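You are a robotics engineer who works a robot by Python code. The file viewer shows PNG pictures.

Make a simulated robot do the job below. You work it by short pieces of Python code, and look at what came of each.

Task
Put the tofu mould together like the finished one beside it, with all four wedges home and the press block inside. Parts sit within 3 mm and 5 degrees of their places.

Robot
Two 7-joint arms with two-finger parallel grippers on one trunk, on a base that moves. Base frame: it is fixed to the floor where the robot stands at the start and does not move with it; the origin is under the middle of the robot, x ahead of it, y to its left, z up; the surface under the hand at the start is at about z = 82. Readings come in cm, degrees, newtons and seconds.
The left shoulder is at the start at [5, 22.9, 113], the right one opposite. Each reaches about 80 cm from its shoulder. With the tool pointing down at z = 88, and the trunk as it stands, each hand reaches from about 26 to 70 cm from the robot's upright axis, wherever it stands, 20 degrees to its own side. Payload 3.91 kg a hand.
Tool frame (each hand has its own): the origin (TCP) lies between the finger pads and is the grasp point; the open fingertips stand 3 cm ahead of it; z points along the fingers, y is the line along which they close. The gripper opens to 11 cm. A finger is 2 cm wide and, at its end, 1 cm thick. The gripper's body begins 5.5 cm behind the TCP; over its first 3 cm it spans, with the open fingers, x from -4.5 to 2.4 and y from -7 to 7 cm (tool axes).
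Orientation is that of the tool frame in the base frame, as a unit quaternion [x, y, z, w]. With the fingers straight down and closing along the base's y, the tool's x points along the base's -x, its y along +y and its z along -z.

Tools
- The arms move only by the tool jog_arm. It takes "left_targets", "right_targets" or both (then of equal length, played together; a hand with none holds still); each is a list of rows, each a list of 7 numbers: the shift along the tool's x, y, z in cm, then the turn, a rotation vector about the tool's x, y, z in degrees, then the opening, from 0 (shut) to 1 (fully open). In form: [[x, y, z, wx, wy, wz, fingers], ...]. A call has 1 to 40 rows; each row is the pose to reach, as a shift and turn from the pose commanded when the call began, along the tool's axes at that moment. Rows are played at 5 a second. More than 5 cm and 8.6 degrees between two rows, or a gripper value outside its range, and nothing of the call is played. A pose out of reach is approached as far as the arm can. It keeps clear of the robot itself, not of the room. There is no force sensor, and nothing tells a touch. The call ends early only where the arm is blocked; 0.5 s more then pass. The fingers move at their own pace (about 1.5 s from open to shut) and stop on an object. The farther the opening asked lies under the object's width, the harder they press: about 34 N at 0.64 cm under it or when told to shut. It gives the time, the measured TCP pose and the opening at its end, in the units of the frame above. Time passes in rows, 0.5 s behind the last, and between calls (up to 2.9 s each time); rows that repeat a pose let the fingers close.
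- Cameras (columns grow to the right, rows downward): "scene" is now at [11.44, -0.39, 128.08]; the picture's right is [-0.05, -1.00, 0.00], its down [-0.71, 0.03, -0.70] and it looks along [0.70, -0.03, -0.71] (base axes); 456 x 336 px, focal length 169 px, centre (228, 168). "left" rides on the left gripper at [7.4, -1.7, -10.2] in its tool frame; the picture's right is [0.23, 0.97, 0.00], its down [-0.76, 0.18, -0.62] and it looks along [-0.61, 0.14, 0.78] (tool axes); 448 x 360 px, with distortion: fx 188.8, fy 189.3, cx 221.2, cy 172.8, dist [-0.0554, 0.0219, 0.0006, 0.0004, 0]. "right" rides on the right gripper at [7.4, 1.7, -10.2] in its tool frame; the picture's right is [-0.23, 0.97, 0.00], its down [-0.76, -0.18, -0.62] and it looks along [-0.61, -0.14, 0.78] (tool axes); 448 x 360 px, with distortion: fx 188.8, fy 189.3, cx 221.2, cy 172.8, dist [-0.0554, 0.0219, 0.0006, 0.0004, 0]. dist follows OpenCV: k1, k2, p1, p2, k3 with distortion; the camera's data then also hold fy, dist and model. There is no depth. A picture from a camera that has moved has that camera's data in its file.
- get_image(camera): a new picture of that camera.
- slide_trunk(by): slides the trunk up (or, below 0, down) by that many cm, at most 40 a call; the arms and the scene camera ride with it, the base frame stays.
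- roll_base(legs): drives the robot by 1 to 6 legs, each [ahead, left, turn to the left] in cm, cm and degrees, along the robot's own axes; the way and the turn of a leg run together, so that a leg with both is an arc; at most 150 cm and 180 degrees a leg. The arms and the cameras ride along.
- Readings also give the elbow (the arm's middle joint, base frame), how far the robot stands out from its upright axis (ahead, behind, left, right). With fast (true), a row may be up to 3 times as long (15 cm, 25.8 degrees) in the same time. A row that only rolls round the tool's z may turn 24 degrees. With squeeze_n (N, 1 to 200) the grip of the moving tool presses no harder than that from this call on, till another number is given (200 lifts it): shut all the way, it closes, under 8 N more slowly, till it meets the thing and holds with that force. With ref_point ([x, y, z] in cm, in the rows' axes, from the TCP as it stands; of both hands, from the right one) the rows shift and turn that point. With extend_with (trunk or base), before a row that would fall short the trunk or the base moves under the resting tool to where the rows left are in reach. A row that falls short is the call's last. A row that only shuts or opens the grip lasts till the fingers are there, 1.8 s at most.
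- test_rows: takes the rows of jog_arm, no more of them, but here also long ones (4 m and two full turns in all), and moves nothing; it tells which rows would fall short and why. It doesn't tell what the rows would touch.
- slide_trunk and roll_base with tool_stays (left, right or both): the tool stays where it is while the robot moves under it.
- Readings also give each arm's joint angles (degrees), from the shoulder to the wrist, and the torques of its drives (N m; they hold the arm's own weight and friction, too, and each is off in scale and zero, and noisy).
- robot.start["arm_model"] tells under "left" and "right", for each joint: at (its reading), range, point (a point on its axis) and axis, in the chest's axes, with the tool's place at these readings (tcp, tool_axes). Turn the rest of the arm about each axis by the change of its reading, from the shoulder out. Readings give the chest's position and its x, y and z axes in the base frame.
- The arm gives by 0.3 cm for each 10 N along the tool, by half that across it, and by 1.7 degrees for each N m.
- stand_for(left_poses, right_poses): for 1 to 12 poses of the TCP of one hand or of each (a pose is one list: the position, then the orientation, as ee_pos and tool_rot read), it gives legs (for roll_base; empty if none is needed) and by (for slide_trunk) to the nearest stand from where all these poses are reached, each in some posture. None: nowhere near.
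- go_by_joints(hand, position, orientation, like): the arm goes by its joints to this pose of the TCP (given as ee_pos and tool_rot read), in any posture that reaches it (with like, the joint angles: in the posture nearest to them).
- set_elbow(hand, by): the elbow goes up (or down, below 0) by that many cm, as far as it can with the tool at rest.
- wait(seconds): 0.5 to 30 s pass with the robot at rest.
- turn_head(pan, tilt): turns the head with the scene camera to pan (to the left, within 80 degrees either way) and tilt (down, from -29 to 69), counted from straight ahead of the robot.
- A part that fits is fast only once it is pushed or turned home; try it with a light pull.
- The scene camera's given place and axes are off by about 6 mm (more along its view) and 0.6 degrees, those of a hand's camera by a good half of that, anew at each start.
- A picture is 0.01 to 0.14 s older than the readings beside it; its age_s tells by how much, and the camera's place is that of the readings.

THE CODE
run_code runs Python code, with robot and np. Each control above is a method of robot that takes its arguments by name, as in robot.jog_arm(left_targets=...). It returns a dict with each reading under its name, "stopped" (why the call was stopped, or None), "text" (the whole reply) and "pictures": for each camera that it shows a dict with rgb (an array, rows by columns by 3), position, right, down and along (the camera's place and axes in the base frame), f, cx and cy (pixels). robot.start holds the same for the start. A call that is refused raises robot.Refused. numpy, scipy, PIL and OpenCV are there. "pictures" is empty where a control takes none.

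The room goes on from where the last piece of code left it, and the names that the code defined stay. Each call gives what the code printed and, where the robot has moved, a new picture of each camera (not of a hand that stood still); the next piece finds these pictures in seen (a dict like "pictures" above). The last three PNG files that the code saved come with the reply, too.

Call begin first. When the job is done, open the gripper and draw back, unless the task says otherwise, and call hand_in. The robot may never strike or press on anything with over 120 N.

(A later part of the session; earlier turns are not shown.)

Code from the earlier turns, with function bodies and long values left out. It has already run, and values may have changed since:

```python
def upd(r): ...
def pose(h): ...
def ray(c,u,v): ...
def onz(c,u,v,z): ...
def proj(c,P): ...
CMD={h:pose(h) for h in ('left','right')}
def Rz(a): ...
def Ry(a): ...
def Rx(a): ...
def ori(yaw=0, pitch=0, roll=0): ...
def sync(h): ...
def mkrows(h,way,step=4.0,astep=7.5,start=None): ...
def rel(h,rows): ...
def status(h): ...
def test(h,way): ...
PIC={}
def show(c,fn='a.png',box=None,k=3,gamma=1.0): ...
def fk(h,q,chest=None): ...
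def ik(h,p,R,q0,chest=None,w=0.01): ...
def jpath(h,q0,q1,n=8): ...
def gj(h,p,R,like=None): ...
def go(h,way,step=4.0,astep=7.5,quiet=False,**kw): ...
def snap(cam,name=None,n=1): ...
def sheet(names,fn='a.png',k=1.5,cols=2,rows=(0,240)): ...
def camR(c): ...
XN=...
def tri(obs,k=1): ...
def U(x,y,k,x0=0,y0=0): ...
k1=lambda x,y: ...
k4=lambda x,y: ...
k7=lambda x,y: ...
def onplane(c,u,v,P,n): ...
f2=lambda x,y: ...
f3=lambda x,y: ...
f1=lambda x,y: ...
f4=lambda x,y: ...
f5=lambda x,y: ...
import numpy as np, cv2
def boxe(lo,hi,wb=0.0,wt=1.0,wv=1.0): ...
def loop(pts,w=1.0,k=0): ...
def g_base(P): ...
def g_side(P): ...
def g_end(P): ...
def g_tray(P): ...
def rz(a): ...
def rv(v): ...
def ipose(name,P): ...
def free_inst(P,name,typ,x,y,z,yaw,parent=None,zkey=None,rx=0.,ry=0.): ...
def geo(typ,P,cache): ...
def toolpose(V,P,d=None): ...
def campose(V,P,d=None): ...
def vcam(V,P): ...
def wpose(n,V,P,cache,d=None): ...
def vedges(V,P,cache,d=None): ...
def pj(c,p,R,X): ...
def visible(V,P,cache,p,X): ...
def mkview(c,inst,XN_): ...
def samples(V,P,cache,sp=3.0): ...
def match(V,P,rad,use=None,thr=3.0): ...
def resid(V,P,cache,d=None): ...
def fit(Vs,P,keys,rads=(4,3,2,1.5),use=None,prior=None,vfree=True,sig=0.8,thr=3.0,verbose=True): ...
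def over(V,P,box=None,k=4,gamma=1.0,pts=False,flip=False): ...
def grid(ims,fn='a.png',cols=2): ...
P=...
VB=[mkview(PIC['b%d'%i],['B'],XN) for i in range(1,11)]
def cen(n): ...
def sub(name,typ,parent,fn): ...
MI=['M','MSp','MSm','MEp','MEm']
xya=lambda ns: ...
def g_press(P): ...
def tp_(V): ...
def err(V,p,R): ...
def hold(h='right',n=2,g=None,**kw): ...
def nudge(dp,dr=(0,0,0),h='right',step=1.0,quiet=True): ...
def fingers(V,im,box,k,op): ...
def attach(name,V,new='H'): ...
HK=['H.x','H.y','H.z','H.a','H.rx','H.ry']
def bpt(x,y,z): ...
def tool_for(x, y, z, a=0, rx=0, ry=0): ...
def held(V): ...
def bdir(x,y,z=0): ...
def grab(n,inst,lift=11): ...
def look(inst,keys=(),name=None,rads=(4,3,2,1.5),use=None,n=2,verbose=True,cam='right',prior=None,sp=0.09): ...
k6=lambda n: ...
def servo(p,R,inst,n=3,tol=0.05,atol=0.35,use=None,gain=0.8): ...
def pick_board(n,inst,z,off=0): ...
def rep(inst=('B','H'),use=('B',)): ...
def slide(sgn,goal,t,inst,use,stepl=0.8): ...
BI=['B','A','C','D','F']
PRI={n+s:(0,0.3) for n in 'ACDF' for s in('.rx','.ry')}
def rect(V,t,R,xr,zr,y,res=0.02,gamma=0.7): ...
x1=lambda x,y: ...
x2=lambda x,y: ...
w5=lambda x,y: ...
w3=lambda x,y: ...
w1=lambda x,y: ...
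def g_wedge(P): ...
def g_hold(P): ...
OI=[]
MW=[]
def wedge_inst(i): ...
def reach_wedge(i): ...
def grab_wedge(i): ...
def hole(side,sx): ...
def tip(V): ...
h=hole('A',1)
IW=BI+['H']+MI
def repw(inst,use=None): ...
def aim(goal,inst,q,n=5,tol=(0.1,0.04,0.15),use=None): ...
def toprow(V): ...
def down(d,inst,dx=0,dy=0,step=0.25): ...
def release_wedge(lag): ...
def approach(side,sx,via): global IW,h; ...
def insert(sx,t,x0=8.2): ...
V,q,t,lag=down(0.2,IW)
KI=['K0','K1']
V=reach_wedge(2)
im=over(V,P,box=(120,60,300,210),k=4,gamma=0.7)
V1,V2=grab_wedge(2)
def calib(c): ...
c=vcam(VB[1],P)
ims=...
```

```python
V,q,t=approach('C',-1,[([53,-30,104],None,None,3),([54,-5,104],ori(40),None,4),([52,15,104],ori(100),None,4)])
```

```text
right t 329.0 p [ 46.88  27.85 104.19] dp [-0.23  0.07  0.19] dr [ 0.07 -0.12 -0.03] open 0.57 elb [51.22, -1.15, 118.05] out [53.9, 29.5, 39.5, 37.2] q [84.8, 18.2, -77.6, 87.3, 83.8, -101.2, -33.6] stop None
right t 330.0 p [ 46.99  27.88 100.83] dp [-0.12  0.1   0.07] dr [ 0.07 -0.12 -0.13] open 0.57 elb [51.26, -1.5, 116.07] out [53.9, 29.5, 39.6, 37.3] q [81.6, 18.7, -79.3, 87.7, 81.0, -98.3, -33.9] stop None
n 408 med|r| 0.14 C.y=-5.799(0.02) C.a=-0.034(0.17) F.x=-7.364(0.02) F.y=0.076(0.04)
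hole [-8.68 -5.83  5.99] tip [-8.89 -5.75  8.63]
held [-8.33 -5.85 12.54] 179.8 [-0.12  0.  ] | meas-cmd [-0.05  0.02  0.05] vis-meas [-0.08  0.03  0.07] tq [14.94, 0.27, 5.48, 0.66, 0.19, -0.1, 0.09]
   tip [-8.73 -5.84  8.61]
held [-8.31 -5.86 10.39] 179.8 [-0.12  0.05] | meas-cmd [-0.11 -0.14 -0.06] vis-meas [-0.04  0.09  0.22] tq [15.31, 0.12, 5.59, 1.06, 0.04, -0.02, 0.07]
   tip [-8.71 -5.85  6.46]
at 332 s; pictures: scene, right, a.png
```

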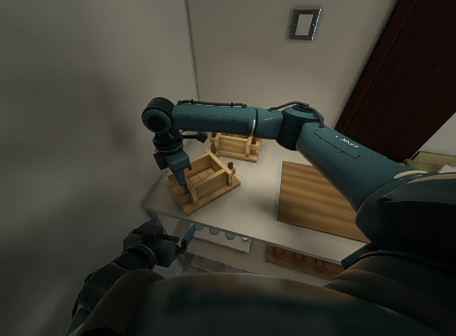

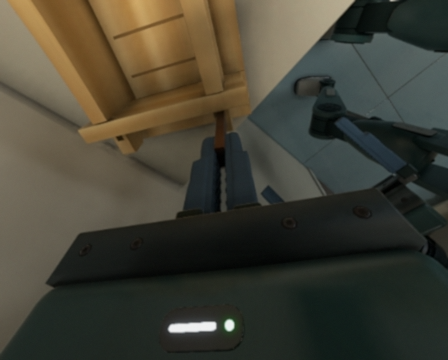

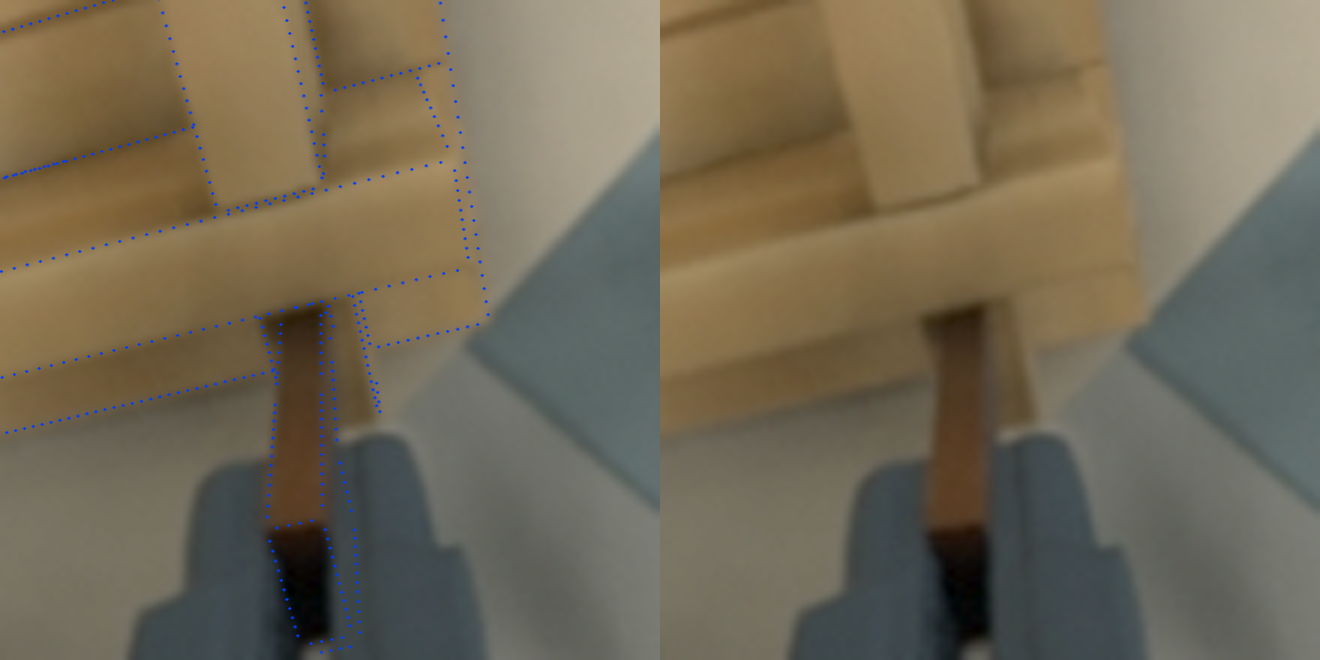

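```python
h[1]=-5.80
V,q,t,lag=insert(-1,t,x0=8.24)
```

```text
held [-8.26 -5.82  9.84] 179.84 [-0.08  0.03] | meas-cmd [-0.18 -0.18 -0.  ] vis-meas [0.   0.16 0.06] tq [15.89, 0.21, 5.62, 1.08, 0.09, -0.1, 0.12]
   tip [-8.65 -5.82  5.91]
   toprow 147.13 lag -0.00
held [-8.21 -5.81  9.41] 179.86 [-0.1   0.02] | meas-cmd [-0.05 -0.04 -0.04] vis-meas [-0.05  0.05  0.1 ] tq [15.52, 0.48, 5.9, 1.36, 0.13, -0.08, 0.11]
   tip [-8.61 -5.8   5.47]
   toprow 147.14 lag -0.04
held [-8.16 -5.79  8.62] 179.86 [-0.13  0.01] | meas-cmd [ 0.01 -0.04 -0.05] vis-meas [-0.04  0.08  0.15] tq [14.84, -0.55, 5.33, 1.13, 0.03, -0.04, 0.09]
   tip [-8.56 -5.78  4.68]
   toprow 147.1 lag -0.05
held [-8.25 -5.83  7.84] 179.84 [0.01 0.04] | meas-cmd [-0.12 -0.03 -0.01] vis-meas [-0.01  0.02  0.12] tq [15.07, -0.48, 5.43, 0.98, 0.11, -0.03, 0.06]
   tip [-8.65 -5.83  3.91]
   toprow 147.16 lag -0.01
held [-8.23 -5.77  7.03] 179.82 [-0.1   0.05] | meas-cmd [ 0.   -0.07 -0.05] vis-meas [-0.07  0.11  0.13] tq [15.06, -0.61, 5.46, 0.82, 0.07, -0.04, 0.07]
   tip [-8.62 -5.76  3.09]
   toprow 147.16 lag -0.05
held [-8.2  -5.79  6.65] 179.84 [-0.1   0.05] | meas-cmd [-0.08 -0.15  0.11] vis-meas [-0.01  0.15  0.05] tq [15.02, 0.35, 5.31, 1.42, 0.0, -0.04, 0.02]
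   tip [-8.6  -5.78  2.71]
   toprow 147.19 lag 0.11
held [-8.21 -5.86  6.18] 179.83 [-0.06  0.05] | meas-cmd [-0.15 -0.2   0.09] vis-meas [0.04 0.15 0.06] tq [14.79, -0.38, 5.37, 0.94, 0.11, -0.02, 0.08]
   tip [-8.61 -5.85  2.24]
   toprow 147.18 lag 0.09
held [-8.22 -5.86  6.08] 179.79 [-0.02  0.03] | meas-cmd [-0.06 -0.15  0.32] vis-meas [-0.05  0.11 -0.07] tq [14.24, -0.6, 4.88, 1.01, 0.04, -0.03, 0.12]
   tip [-8.62 -5.86  2.14]
   toprow 147.29 lag 0.32
CHECK
at 339 s; pictures: scene, right
```

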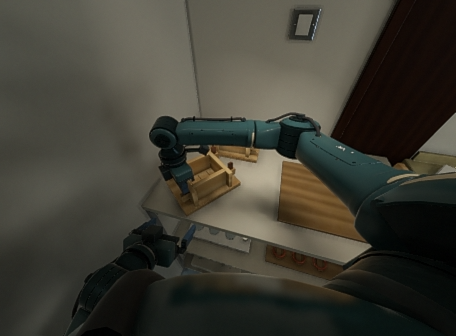

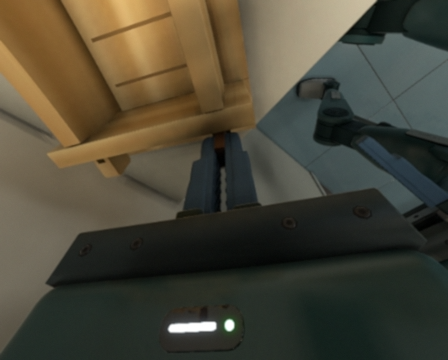

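```python
V,q,t,lag=down(0.28,IW,dy=0.03)
assert t[2]<6.12
release_wedge(lag)
free_inst(P,'K2','wedge',-8.22,-5.82,6.03,180,parent='B'); KI=['K0','K1','K2']
V=look(BI+KI,['A.y','A.a','F.x','F.a'],use=BI,prior={'A.y':(P['A.y'],0.06),'A.a':(P['A.a'],0.2)}); grid([over(V,P,k=3,gamma=0.8)],'b.png',cols=1)
go('right',[([49,24,104],None),([52,12,104],ori(90),0.22),([54,-12,104],ori(20)),([53,-42,103],ori(-5.8),0.22)])
Rg=ori(-5.8,25); t,R=ipose('W3',P)
tipc=t+rz(-5.8)@[1.35,0,0]+[0,0,1.5]; tgw=tipc-Rg.apply([0,0,3]); print(tgw)
test('right',[(tgw+[0,0,8],Rg),(tgw,Rg),(tgw+[0,0,11],Rg)])
```

```text
held [-8.26 -5.81  6.04] 179.82 [-0.19 -0.01] | meas-cmd [-0.23 -0.1   0.22] vis-meas [0.1  0.03 0.19] tq [12.74, 0.76, 4.1, 0.9, -0.05, 0.02, 0.13]
   tip [-8.66 -5.8   2.1 ]
   toprow 147.27 lag 0.22
right t 343.7 p [ 47.18  27.74 101.17] dp [-0.11  0.09  0.11] dr [ 0.05  0.13 -0.13] open 2.75 elb [51.43, -1.57, 115.88] out [54.0, 29.5, 39.6, 37.5] q [81.0, 18.9, -77.8, 87.6, 80.6, -99.4, -34.4] stop None
n 409 med|r| 0.10 A.y=5.841(0.02) A.a=-0.106(0.14) F.x=-7.362(0.02) F.a=90.109(0.15)
right t 349.6 p [ 52.8  -42.03 102.99] dp [-0.2  -0.03 -0.01] dr [0.23 0.1  0.41] open 2.47 elb [22.74, -42.77, 125.19] out [43.2, 29.5, 39.5, 70.8] q [73.7, 128.6, -82.5, 98.4, 99.6, -83.4, 10.2] stop None
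[ 49.07 -47.18  91.74]
every row is in reach
at 350 s; pictures: scene, right, b.png
```

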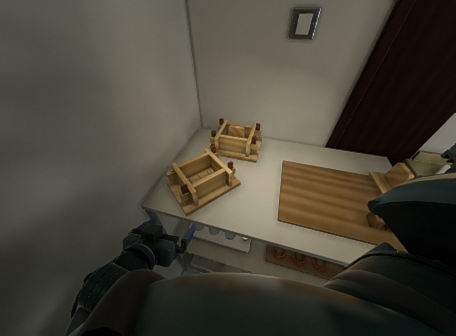

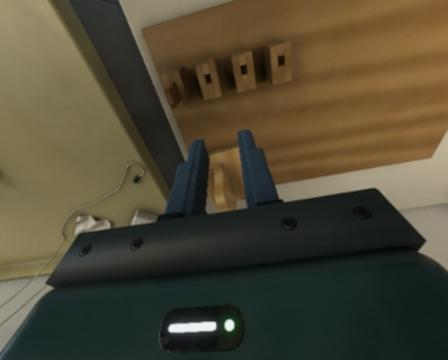

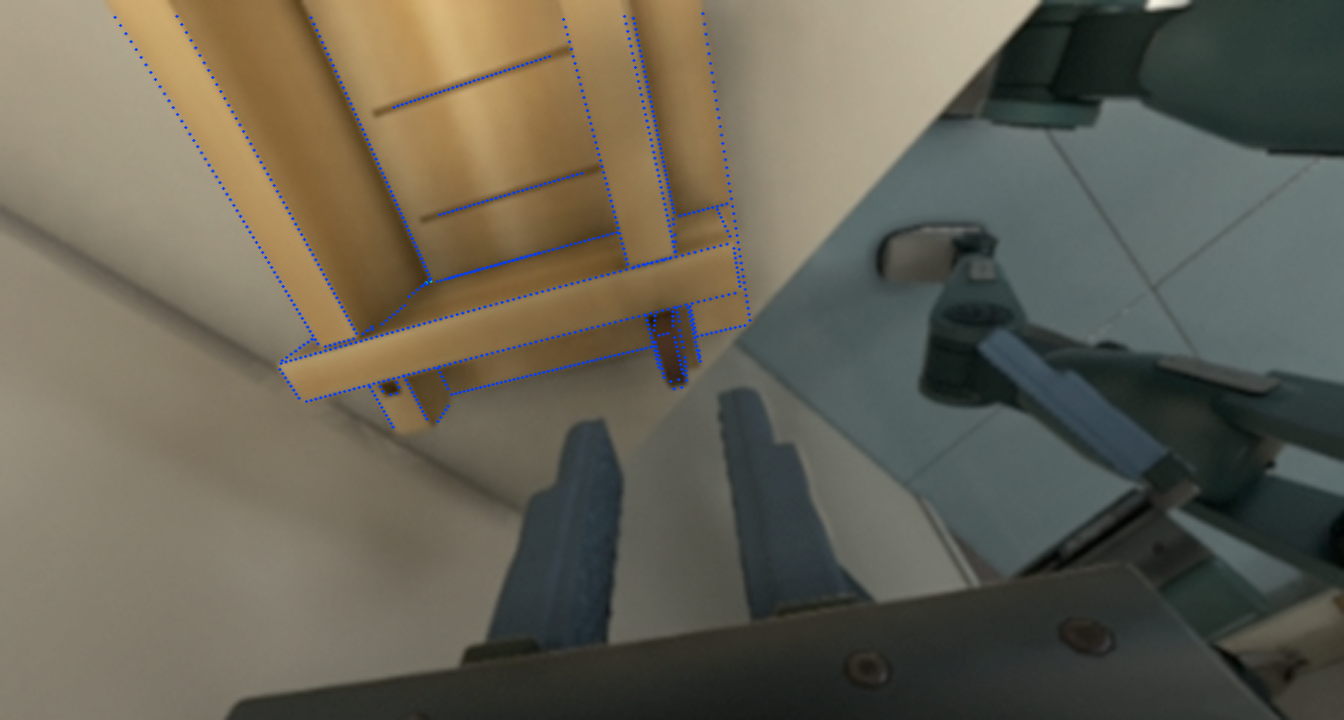

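```python
print(tri([('base',*U(172,365,3)),('base2',*U(214,496,3)),w5(190,820)]))
print(tri([('base',*U(205,360,3)),('base2',*U(258,493,3))]))
inst=wedge_inst(3)
go('right',[(tgw+[0,0,9],Rg,0.22,3),(tgw+[0,0,4],Rg,0.22,2),(None,None)])
V=look(inst,verbose=False); e,a=err(V,tgw+[0,0,4],Rg); print('hover err',e,a)
grid([over(V,P,k=3,gamma=0.7)],cols=1)
```

```text
(array([ 32.88, -59.55,  79.44]), array([3.39, 4.34, 6.18]))
(array([ 32.59, -62.31,  73.8 ]), array([1.53, 1.43]))
right t 351.8 p [ 49.05 -47.02  95.64] dp [-0.02  0.16 -0.1 ] dr [ 0.2  -0.11  0.09] open 2.47 elb [18.83, -40.44, 131.94] out [43.2, 29.5, 39.6, 71.2] q [56.8, 140.4, -105.7, 106.2, 114.6, -23.9, -9.0] stop None
hover err [-0.    0.06 -0.02] [ 0.23 -0.1   0.1 ]
at 352 s; pictures: scene, right, a.png
```

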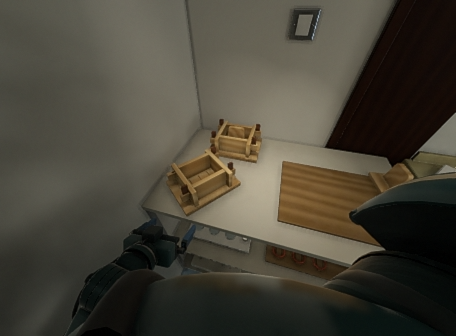

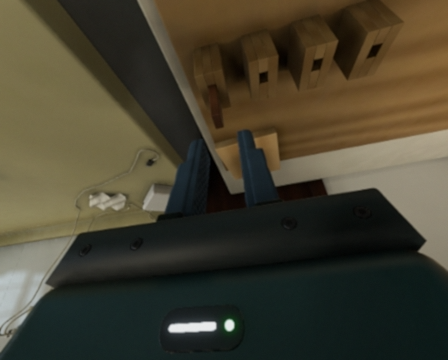

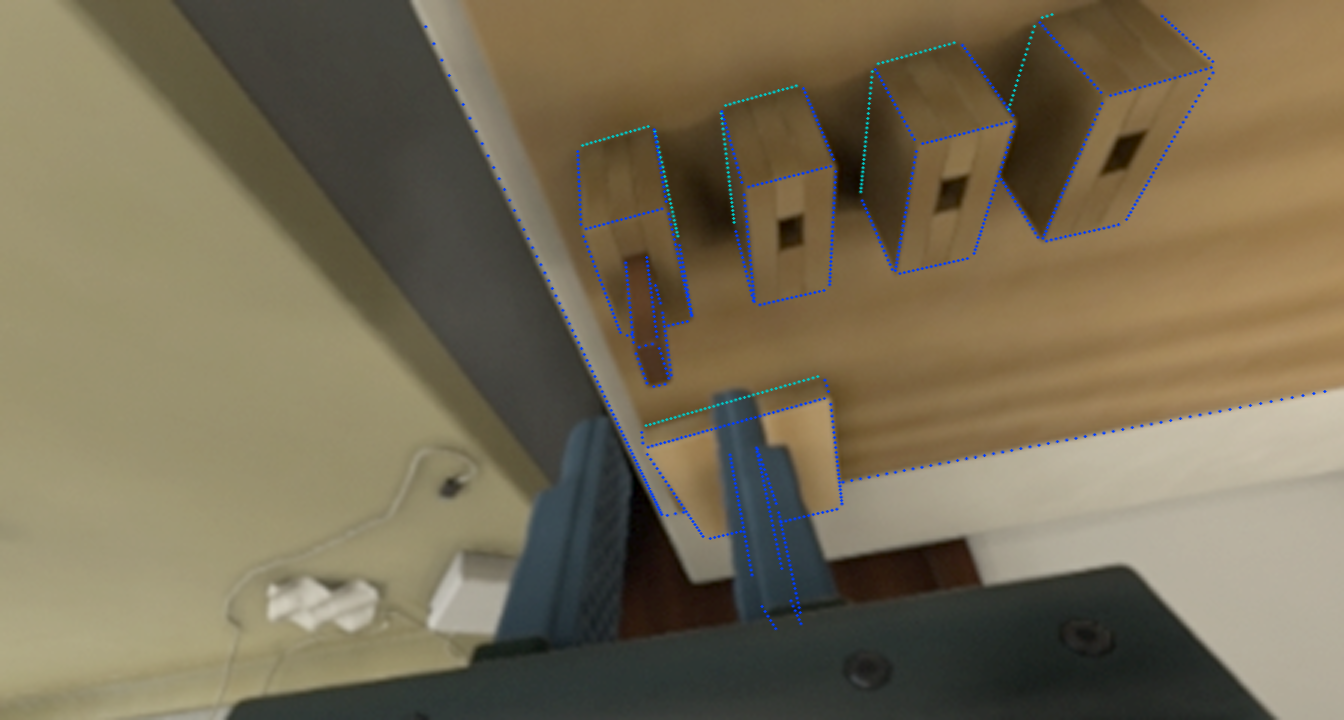

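```python
p,R=CMD['right']
go('right',[([p[0]-e[0],p[1]-e[1],tgw[2]],None,None,1.5),(None,None)])
V=servo(tgw,Rg,inst,n=4,tol=0.07,atol=0.35)
im=over(V,P,box=(120,60,300,210),k=4,gamma=0.7)
e,a=err(V,tgw,Rg); assert abs(e).max()<0.15
V1,V2=grab_wedge(3)
grid([im,over(V2,P,box=(120,60,300,210),k=4,gamma=0.7)])
```

```text
right t 352.8 p [ 49.13 -47.22  91.79] dp [0.06 0.02 0.05] dr [ 0.29 -0.11  0.23] open 2.47 elb [20.72, -41.17, 130.39] out [43.2, 29.5, 39.6, 71.3] q [58.9, 135.5, -112.2, 103.6, 112.5, -18.4, -8.0] stop None
  err [ 0.08 -0.05 -0.01] [ 0.25 -0.07  0.25] meas [ 0.06 -0.04  0.05] n 436
  err [-0.05 -0.07 -0.01] [ 0.2  -0.03  0.16] meas [ 0.06 -0.03 -0.01] n 442
  err [-0.04 -0.06 -0.01] [ 0.21 -0.05  0.16] meas [ 0.07 -0.03 -0.01] n 443
right t 355.7 p [ 49.15 -47.19  91.73] dp [ 0.1  -0.04 -0.03] dr [ 0.35 -0.11  0.24] open 0.56 elb [20.69, -41.42, 130.25] out [43.2, 29.5, 39.6, 71.2] q [58.7, 135.6, -112.2, 103.8, 112.3, -18.2, -7.8] stop None
in hand [-1.82  0.05 -3.8 ] 0.032504712779710725 [-0.29 24.28  0.06]
right t 358.1 p [ 48.88 -47.07 101.76] dp [-0.17  0.08 -0.  ] dr [ 0.35 -0.11  0.24] open 0.56 elb [16.56, -38.81, 134.59] out [43.2, 29.5, 39.6, 71.2] q [54.3, 146.8, -96.6, 107.9, 119.8, -32.5, -11.5] stop None
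n 305 med|r| 0.16 H.x=-1.818(0.05) H.y=0.044(0.02) H.z=-3.802(0.05) H.a=-0.008(0.20) H.rx=0.135(0.43) H.ry=24.211(0.73)
at 358 s; pictures: scene, right, a.png
```

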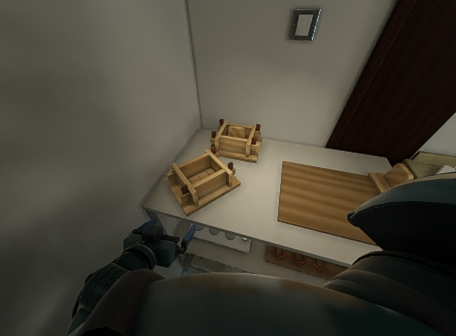

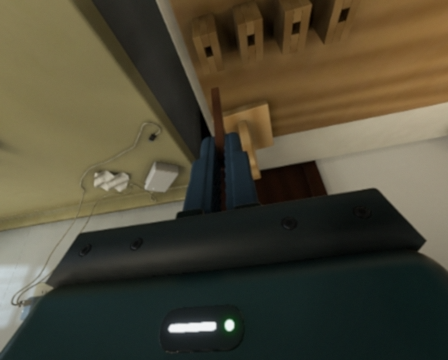

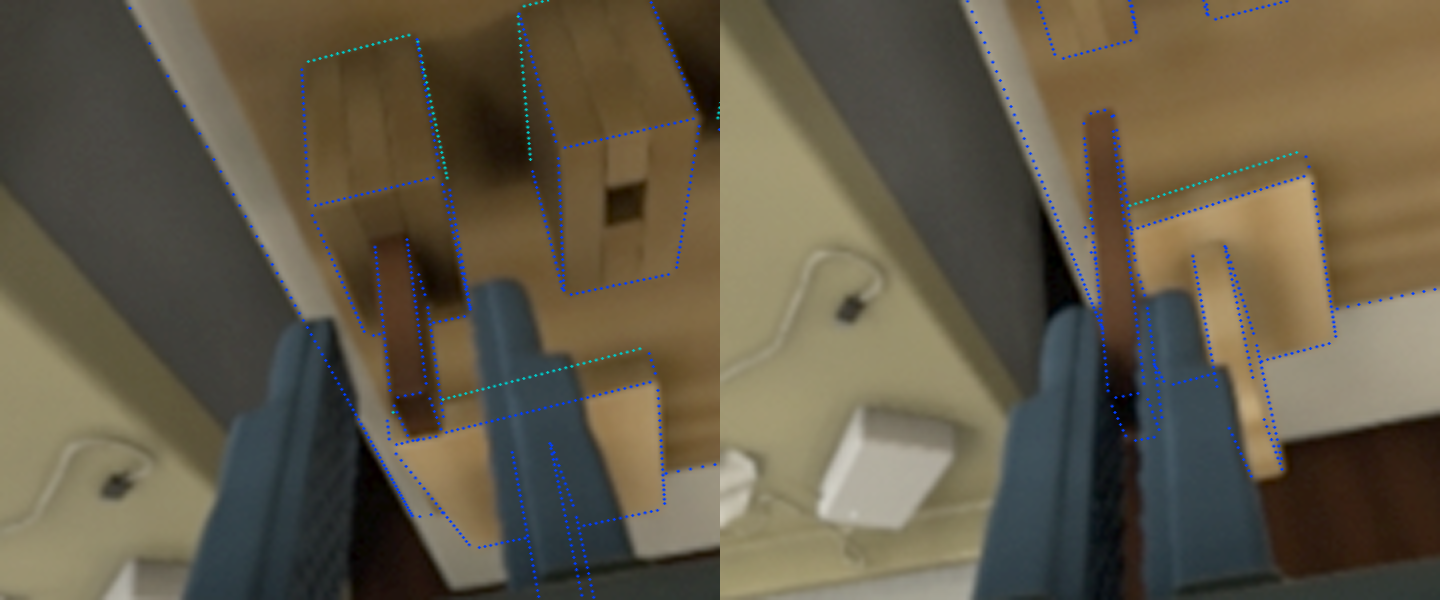

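```python
h=hole('A',-1); tg,Rg=tool_for(-8.33,h[1],12.4,180); print(tg)
nw=np.array([0.101,0.995,0])
def wallgap(p,R):
    c=np.array([[x,y,z] for x in(-4.5,2.4) for y in(-7,7) for z in(-5.5,-13)]+[[10,4,-10],[10,-1,-10]]); return 49.87-((p+R.apply(c))@nw).max()
print('wall gap',wallgap(tg,Rg))
via=[([53,-30,104],ori(-5.8,20),None,3),([56,-5,104],ori(55,24),None,4),([56,18,104],Rg,None,4),([tg[0],tg[1]-4,104],Rg,None,3)]
test('right',[w[:2] for w in via]+[([tg[0],tg[1],104],Rg),(tg-[0,0,7],Rg)])
go('right',via)
V,t,a,r=rep(BI+KI+['H'],BI)
```

```text
[ 55.9   35.44 100.75]
wall gap 2.3105194803285087
every row is in reach
right t 364.7 p [ 55.83  31.3  103.95] dp [-0.07 -0.14 -0.05] dr [-0.14 -0.22 -0.26] open 0.56 elb [50.04, -0.08, 111.88] out [64.0, 29.5, 39.6, 36.6] q [72.3, 14.4, -50.4, 61.5, 78.5, -99.1, -60.9] stop None
held [-5.62  2.91 15.69] 179.85 [-0.07  0.22] | meas-cmd [ 0.05 -0.15 -0.05] vis-meas [-0.08  0.09  0.07] tq [16.39, 0.51, 4.29, 3.13, 0.4, 0.2, 0.17]
at 365 s; pictures: scene, right
```

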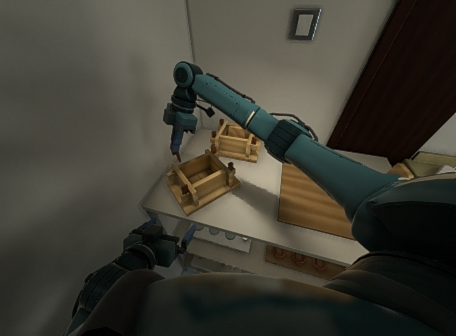

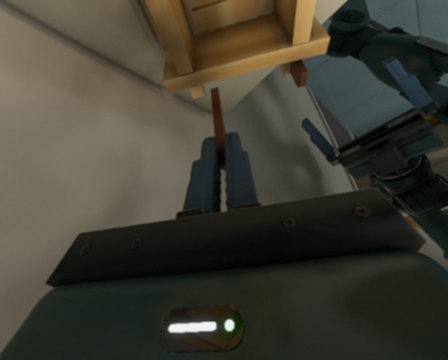

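```python
V,q,t=approach('A',-1,[([tg[0],tg[1],104],Rg,None,1.0)])
grid([over(V,P,box=(140,10,300,170),k=4,gamma=0.7),cv2.resize((255*(V['c']['rgb'][10:170,140:300]/255)**0.7).astype(np.uint8),None,fx=4,fy=4,interpolation=cv2.INTER_CUBIC)],'b.png')
```

```text
right t 366.1 p [ 55.76  35.31 104.14] dp [-0.14 -0.13  0.14] dr [-0.03 -0.02 -0.14] open 0.56 elb [48.36, 4.03, 113.93] out [66.2, 29.5, 39.6, 32.3] q [76.5, 6.4, -51.6, 48.3, 76.7, -96.7, -65.0] stop None
right t 367.0 p [ 55.8   35.43 100.75] dp [-0.1  -0.01  0.  ] dr [-0.03 -0.02 -0.14] open 0.56 elb [47.91, 3.46, 112.31] out [66.3, 29.5, 39.6, 32.3] q [73.3, 6.5, -52.1, 48.1, 75.4, -94.0, -66.5] stop None
n 231 med|r| 0.16 A.y=5.802(0.03) A.a=-0.033(0.17) F.x=-7.294(0.02) F.y=0.010(0.03)
hole [-8.59  5.79  5.99] tip [-8.87  5.77  8.49]
held [-8.45  5.79 12.42] 180.0 [-0.12  0.06] | meas-cmd [-0.17 -0.17  0.  ] vis-meas [-0.08  0.06  0.02] tq [17.85, -0.16, 3.65, 3.28, 0.58, 0.09, 0.05]
   tip [-8.84  5.8   8.49]
held [-8.2   5.81 10.44] 179.98 [0.02 0.1 ] | meas-cmd [-0.1  -0.11 -0.02] vis-meas [-0.04  0.06  0.09] tq [17.44, -0.42, 3.22, 3.33, 0.45, 0.16, 0.06]
   tip [-8.59  5.8   6.5 ]
at 369 s; pictures: scene, right, a.png, b.png
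```

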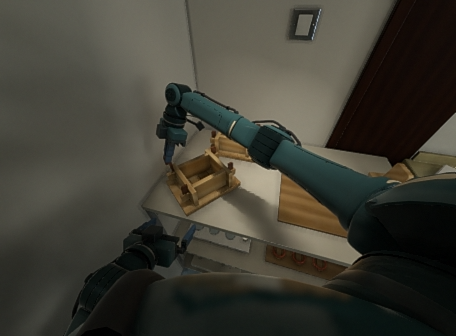

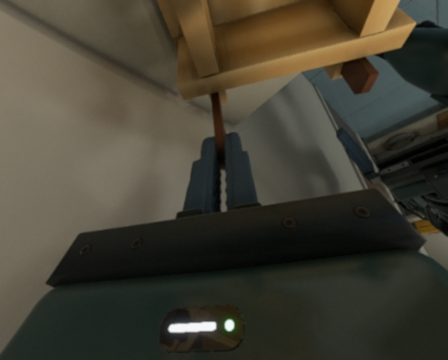

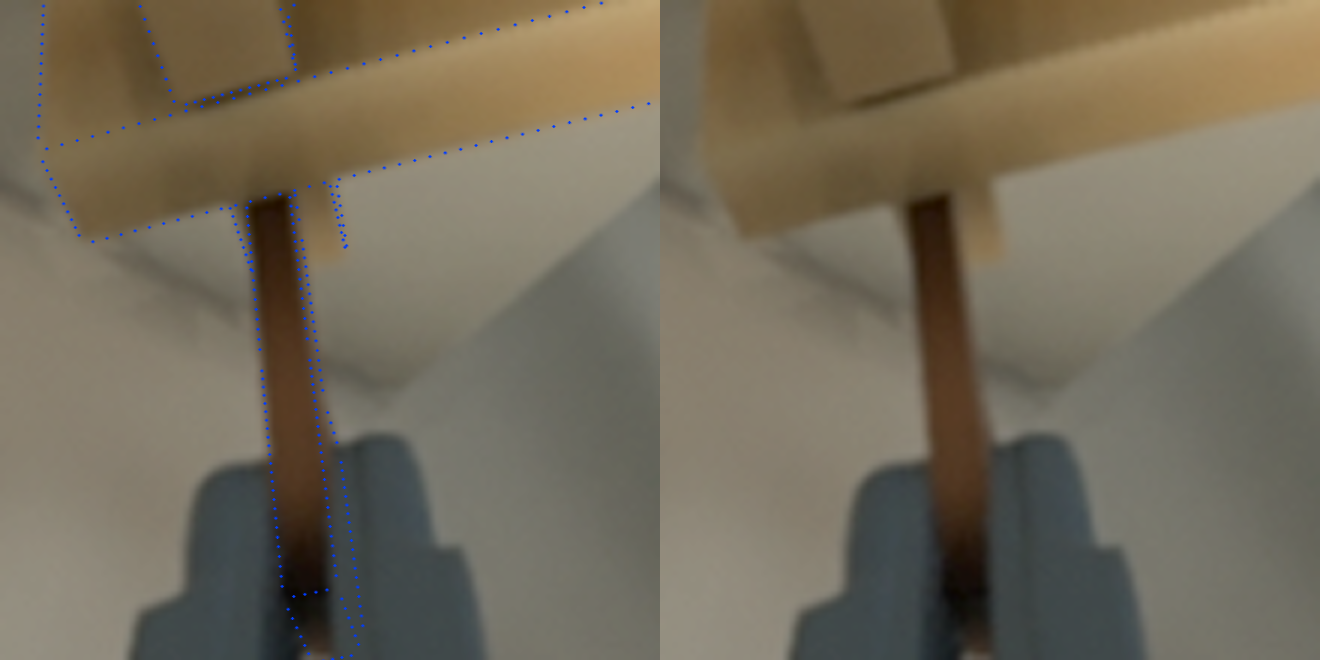

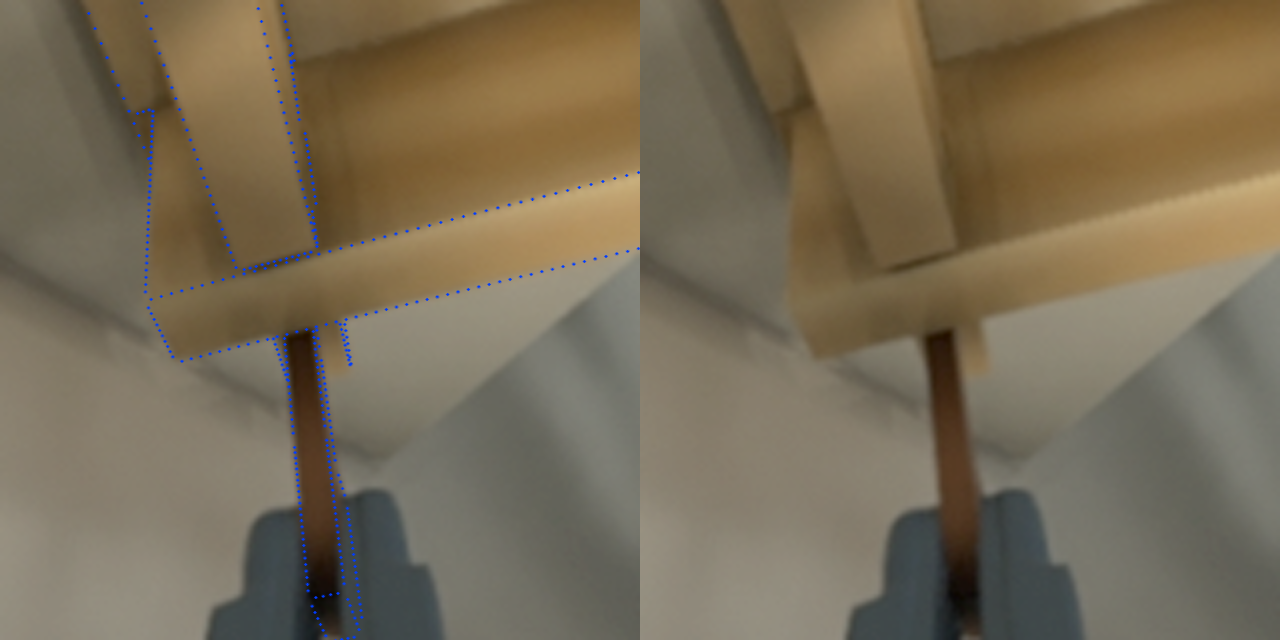

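```python
toprow=lambda V:1.0
Vpre=V
V,q,t,lag=insert(-1,t,x0=8.19)
grid([over(V,P,box=(140,40,300,200),k=4,gamma=0.6),cv2.resize((255*(V['c']['rgb'][40:200,140:300]/255)**0.6).astype(np.uint8),None,fx=4,fy=4,interpolation=cv2.INTER_CUBIC)],'b.png')
```

```text
held [-8.16  5.88  9.9 ] -180.0 [-0.07  0.11] | meas-cmd [-0.15  0.04 -0.05] vis-meas [-0.01  0.    0.05] tq [17.47, -0.56, 3.11, 3.76, 0.43, 0.15, 0.15]
   tip [-8.56  5.88  5.97]
   toprow 1.0 lag -0.05
held [-8.15  5.76  9.49] -179.98 [-0.1  0.1] | meas-cmd [-0.06 -0.05  0.02] vis-meas [-0.06 -0.02 -0.01] tq [17.92, -0.78, 3.5, 3.28, 0.53, 0.12, 0.04]
   tip [-8.55  5.77  5.55]
   toprow 1.0 lag 0.02
held [-8.2   5.84  8.68] -179.95 [-0.19  0.11] | meas-cmd [ 0.   -0.04  0.1 ] vis-meas [-0.13  0.02 -0.08] tq [17.23, -0.12, 3.25, 3.65, 0.42, 0.13, 0.11]
   tip [-8.59  5.85  4.74]
   toprow 1.0 lag 0.10
held [-8.17  5.84  7.94] -179.96 [-0.16  0.11] | meas-cmd [-0.09  0.05  0.14] vis-meas [-0.02 -0.02 -0.06] tq [17.41, -0.74, 3.47, 3.58, 0.44, 0.15, 0.06]
   tip [-8.56  5.85  4.01]
   toprow 1.0 lag 0.14
held [-8.18  5.74  7.14] 179.99 [-0.26  0.15] | meas-cmd [-0.1  -0.14  0.04] vis-meas [-0.05  0.07  0.01] tq [17.41, -0.33, 3.27, 3.88, 0.48, 0.1, 0.15]
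   tip [-8.57  5.76  3.2 ]
   toprow 1.0 lag 0.04
held [-8.17  5.73  6.68] -179.98 [-0.18  0.07] | meas-cmd [-0.08 -0.18 -0.01] vis-meas [-0.05  0.08  0.04] tq [17.45, -0.74, 3.21, 3.67, 0.39, 0.1, 0.09]
   tip [-8.56  5.74  2.74]
   toprow 1.0 lag -0.01
held [-8.16  5.72  6.21] 179.98 [-0.12  0.13] | meas-cmd [-0.17 -0.19 -0.07] vis-meas [0.01 0.08 0.08] tq [17.22, -0.66, 3.05, 3.6, 0.45, 0.11, 0.06]
   tip [-8.55  5.73  2.27]
   toprow 1.0 lag -0.07
held [-8.13  5.77  6.04] 179.99 [-0.15  0.09] | meas-cmd [-0.06 -0.09 -0.04] vis-meas [-0.04 -0.    0.08] tq [18.2, -0.74, 3.23, 3.76, 0.48, 0.08, 0.16]
   tip [-8.52  5.78  2.1 ]
   toprow 1.0 lag -0.04
at 376 s; pictures: scene, right, b.png
```

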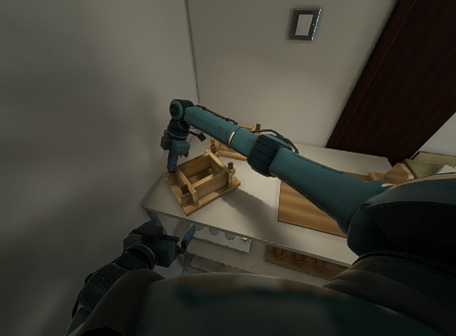

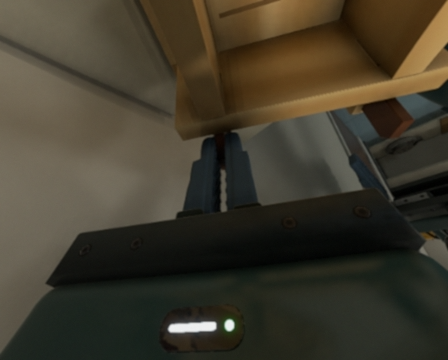

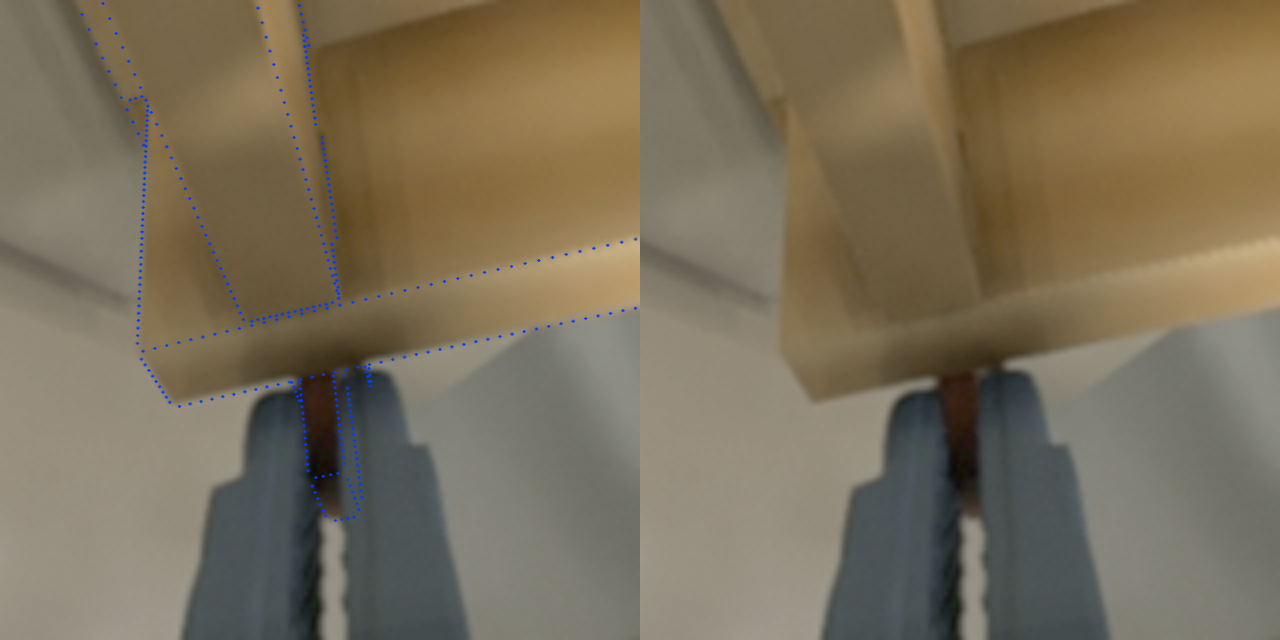

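```python
V,q,t,lag=down(0.25,IW)
V,q,t,lag=down(0.25,IW)
release_wedge(lag)
free_inst(P,'K3','wedge',-8.18,5.79,6.03,180,parent='B'); KI=['K0','K1','K2','K3']
p,R=CMD['right']
go('right',[(p+[0,-8,2],None,None,2),([56,22,103],ori(136,5),1.0)])
VS=[]
for n,p,R in [('e1',[58,21,101],ori(136,0)),('e2',[59,19,102],ori(95,0)),('e3',[54,20,102],ori(50,0)),('e4',[52,14,100],ori(55,25)),('e5',[54,23,102],ori(0,0)),('e6',[55,26,102],ori(-44,-3))]:
    go('right',[(p,R),(None,None)],quiet=True)
    VS.append(mkview(snap('right',n,2),BI+KI+MI+MW,XN))
PRI.update({n+s:(P[n+s] if s=='.a' else 0,1.0) for n in KI for s in('.rx','.ry','.a')})
fit(VS,P,xya(['B'])+sum([k6(n) for n in ['A','C','D','F']+KI],[]),rads=(3,2,1.5),prior=PRI,use=BI+KI+['M','MEp','MEm','MSm'])
grid([over(V,P,box=(70,0,400,220),k=2,gamma=0.8) for V in VS])
```

```text
held [-8.19  5.83  5.96] 179.94 [-0.16  0.12] | meas-cmd [-0.14 -0.01  0.06] vis-meas [-0.01 -0.02  0.12] tq [15.86, -0.56, 2.79, 3.19, 0.19, 0.24, 0.07]
   tip [-8.59  5.84  2.02]
   toprow 1.0 lag 0.06
held [-8.2   5.84  5.93] 179.96 [-0.26 -0.04] | meas-cmd [-0.18 -0.01  0.27] vis-meas [ 0.01 -0.03  0.16] tq [13.72, 0.05, 2.07, 2.5, -0.25, 0.27, 0.05]
   tip [-8.6   5.85  2.  ]
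   toprow 1.0 lag 0.27
right t 380.8 p [ 55.74  35.26 100.98] dp [-0.4   0.02  0.01] dr [ 0.2  -0.12 -0.08] open 2.75 elb [47.79, 3.39, 112.56] out [66.2, 29.5, 39.7, 32.6] q [73.0, 7.0, -52.1, 48.7, 75.5, -93.9, -66.6] stop None
right t 382.9 p [ 55.84  22.1  103.13] dp [-0.16  0.1   0.13] dr [ 0.27 -0.17  0.15] open 11.02 elb [52.11, -7.34, 112.96] out [59.1, 29.5, 39.6, 43.8] q [74.0, 29.1, -61.9, 84.8, 77.4, -104.8, -50.5] stop None
n 4007 med|r| 0.15 B.x=57.954(0.01) B.y=25.368(0.01) B.a=-43.374(0.06) A.x=0.057(0.04) A.y=5.837(0.03) A.z=-0.638(0.03) A.a=-0.150(0.14) A.rx=0.021(0.22) A.ry=-0.035(0.20) C.x=-0.036(0.03) C.y=-5.791(0.03) C.z=-0.583(0.02) C.a=0.101(0.09) C.rx=0.302(0.21) C.ry=0.049(0.15) D.x=7.361(0.03) D.y=0.020(0.03) D.z=-0.065(0.02) D.a=89.845(0.10) D.rx=0.032(0.22) D.ry=-0.092(0.15) F.x=-7.313(0.03) F.y=0.005(0.03) F.z=-0.063(0.02) F.a=89.714(0.09) F.rx=0.112(0.22) F.ry=-0.022(0.14) K0.x=8.284(0.03) K0.y=5.784(0.05) K0.z=5.990(0.07) K0.a=-0.057(0.83) K0.rx=0.272(0.77) K0.ry=-0.678(0.65) K1.x=8.170(0.04) K1.y=-5.827(0.05) K1.z=5.993(0.04) K1.a=-0.183(0.81) K1.rx=0.248(0.71) K1.ry=-0.557(0.77) K2.x=-8.303(0.04) K2.y=-5.836(0.04) K2.z=6.012(0.04) K2.a=180.055(0.78) K2.rx=-0.040(0.65) K2.ry=-0.409(0.76) K3.x=-8.149(0.04) K3.y=5.902(0.06) K3.z=5.925(0.06) K3.a=179.911(0.89) K3.rx=0.040(0.86) K3.ry=-0.402(0.73)
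at 392 s; pictures: scene, right, a.png
```

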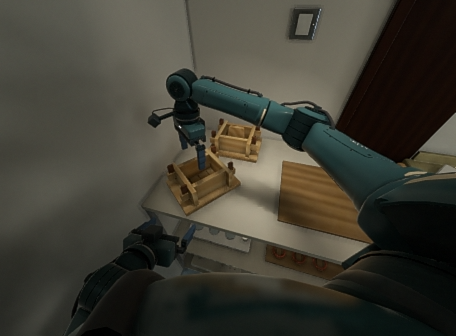

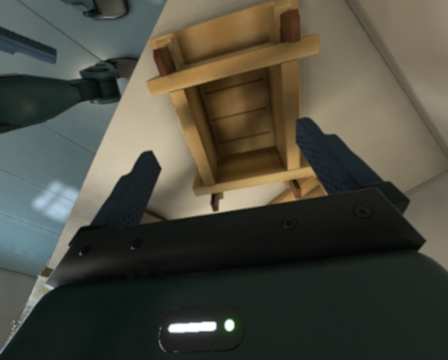

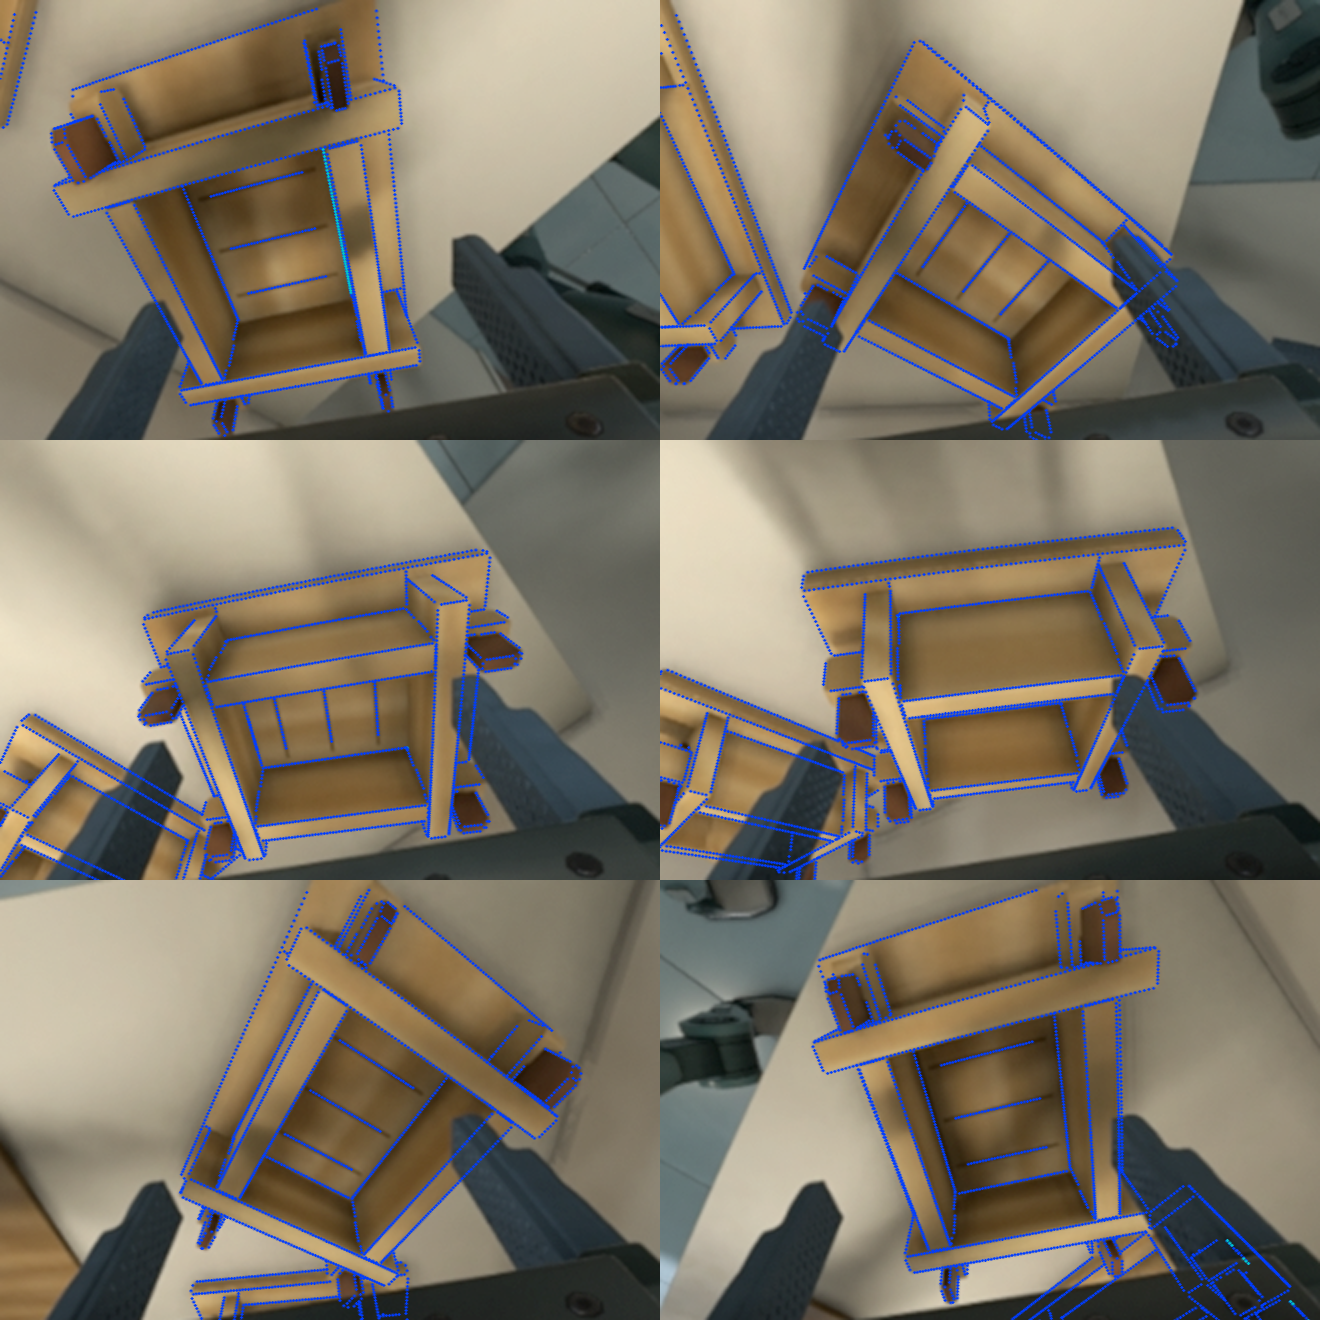

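```python
go('right',[([56,10,104],ori(-20),0.36),([60,-25,104],ori(0)),([68,-45,103],ori(0.7))])
inst=['PB','R']+OI
tg=np.array([P['PB.x'],P['PB.y'],98.0]); Rg=ori(P['PB.a'])
go('right',[(tg,Rg,0.36,2),(None,None)])
V=look(inst,xya(['PB']),prior={'PB.x':(P['PB.x'],0.03),'PB.y':(P['PB.y'],0.03),'PB.a':(P['PB.a'],0.15)})
e,a=err(V,tg,Rg); print('hover err',e,a); assert abs(e).max()<0.5
im=over(V,P,box=(80,0,380,230),k=2.3,gamma=0.8)
p,R=CMD['right']; tg[2]=91.5
go('right',[([p[0]-e[0],p[1]-e[1],tg[2]],None,None,2.0),(None,None)])
V=servo(tg,Rg,inst,n=3,tol=0.1,atol=0.3)
grid([im,over(V,P,box=(80,0,380,230),k=2.3,gamma=0.8)])
```

```text
right t 396.9 p [ 67.86 -44.89 102.8 ] dp [-0.14  0.11 -0.2 ] dr [ 0.11  0.12 -0.01] open 4.0 elb [38.47, -38.17, 121.56] out [43.2, 29.5, 39.6, 82.1] q [63.7, 97.7, -66.8, 53.0, 94.5, -89.9, -9.6] stop None
right t 397.9 p [ 68.53 -46.32  97.96] dp [-0.23  0.16 -0.04] dr [-0.11 -0.12 -0.25] open 4.0 elb [40.28, -37.17, 120.7] out [43.2, 29.5, 39.6, 83.7] q [60.3, 93.8, -73.3, 45.3, 100.4, -82.2, -14.5] stop None
n 224 med|r| 0.25 PB.x=68.754(0.03) PB.y=-46.426(0.02) PB.a=0.654(0.13)
hover err [-0.23  0.02 -0.08] [-0.15 -0.04 -0.2 ]
right t 399.3 p [ 68.84 -46.23  91.45] dp [-0.14  0.27 -0.05] dr [-0.11 -0.12 -0.25] open 4.0 elb [41.82, -36.11, 118.85] out [43.2, 29.5, 39.6, 83.7] q [53.6, 89.1, -80.8, 40.5, 110.9, -72.3, -17.5] stop None
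  err [-0.04  0.17 -0.05] [-0.16 -0.   -0.23] meas [ 0.08  0.25 -0.05] n 239
  err [0.07 0.   0.06] [-0.17  0.01  0.3 ] meas [ 0.12  0.14 -0.04] n 237
at 400 s; pictures: scene, right, a.png
```

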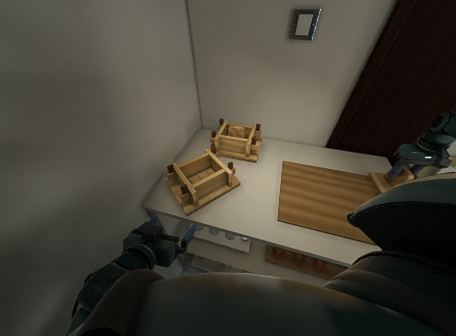

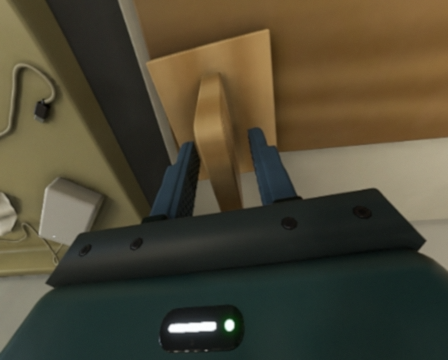

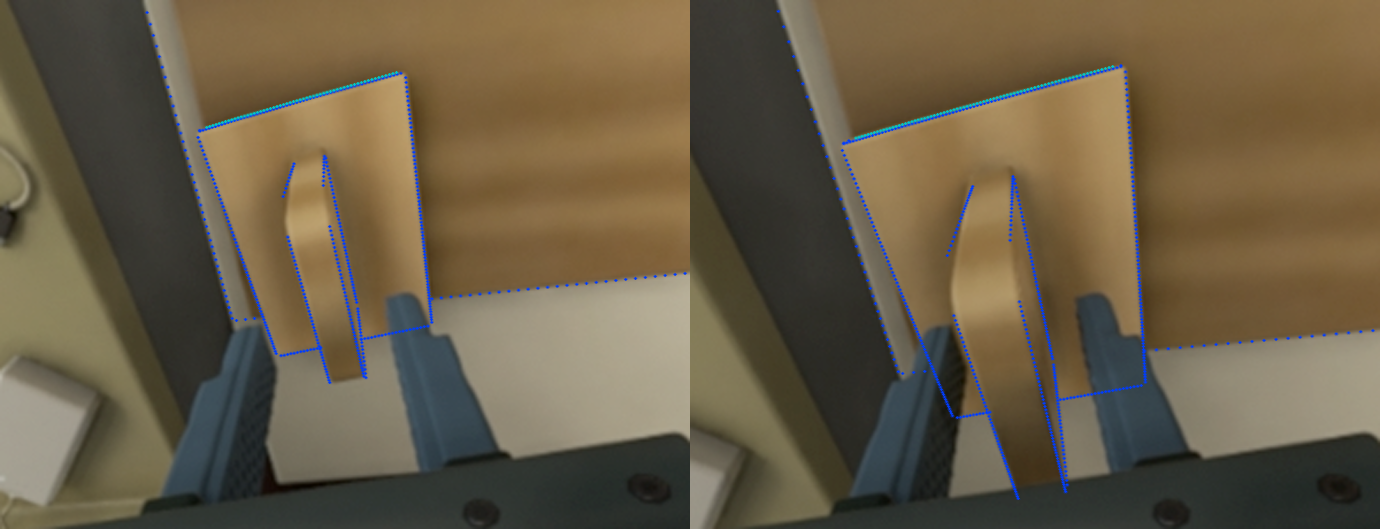

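```python
V1,V2,z0=grab('PB',inst,lift=11.5)
p,R=CMD['right']
go('right',[([62,-30,104.5],None,None,3),([58,-5,104.5],ori(-20),None,4),(None,None)])
V3=mkview(snap('right',None,2),['H','R']+BI+KI+MI,XN)
fit([V2,V3],P,HK+['pL','pW'],rads=(3,2,1.5),use=['H'],prior={'H.z':(z0,0.08),'H.rx':(0,0.3),'H.ry':(P['H.ry'],0.2),'pL':(P['pL'],0.03),'pW':(P['pW'],0.03)})
grid([over(V,P,box=(80,0,380,230),k=2.3,gamma=0.8,pts=True) for V in(V2,V3)])
```

```text
right t 402.0 p [ 68.88 -46.35  91.46] dp [-0.14  0.28 -0.08] dr [0.   0.   0.07] open 1.54 elb [41.88, -36.08, 118.68] out [43.2, 29.5, 39.6, 83.9] q [53.7, 88.6, -80.6, 39.2, 110.9, -72.7, -18.7] stop None
n 70 med|r| 0.10 
in hand [-0.07  0.11 -8.28] -0.34854151880514983 [ 0.03 -0.07  0.  ]
z from reading -8.232657122339916
right t 403.8 p [ 69.08 -46.6  102.97] dp [ 0.06  0.03 -0.07] dr [-0.11 -0.    0.07] open 1.54 elb [40.6, -37.08, 120.75] out [43.2, 29.5, 39.6, 84.1] q [65.0, 92.7, -62.7, 42.8, 89.0, -92.4, -15.8] stop None
n 189 med|r| 0.13 H.x=-0.095(0.04) H.y=0.012(0.01) H.z=-8.270(0.03) H.a=-0.176(0.14) H.rx=0.013(0.10) H.ry=-0.077(0.14)
right t 408.4 p [ 57.99  -4.94 104.54] dp [-0.01  0.06  0.04] dr [0.   0.   0.19] open 1.54 elb [45.93, -32.08, 118.69] out [44.2, 29.5, 39.6, 59.4] q [73.6, 78.8, -65.5, 114.2, 90.5, -99.0, 89.6] stop None
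n 266 med|r| 0.26 H.x=-0.135(0.04) H.y=0.022(0.01) H.z=-8.264(0.05) H.a=-0.301(0.11) H.rx=-0.073(0.09) H.ry=-0.115(0.17) pL=6.443(0.03) pW=4.916(0.02)
at 408 s; pictures: scene, right, a.png
```

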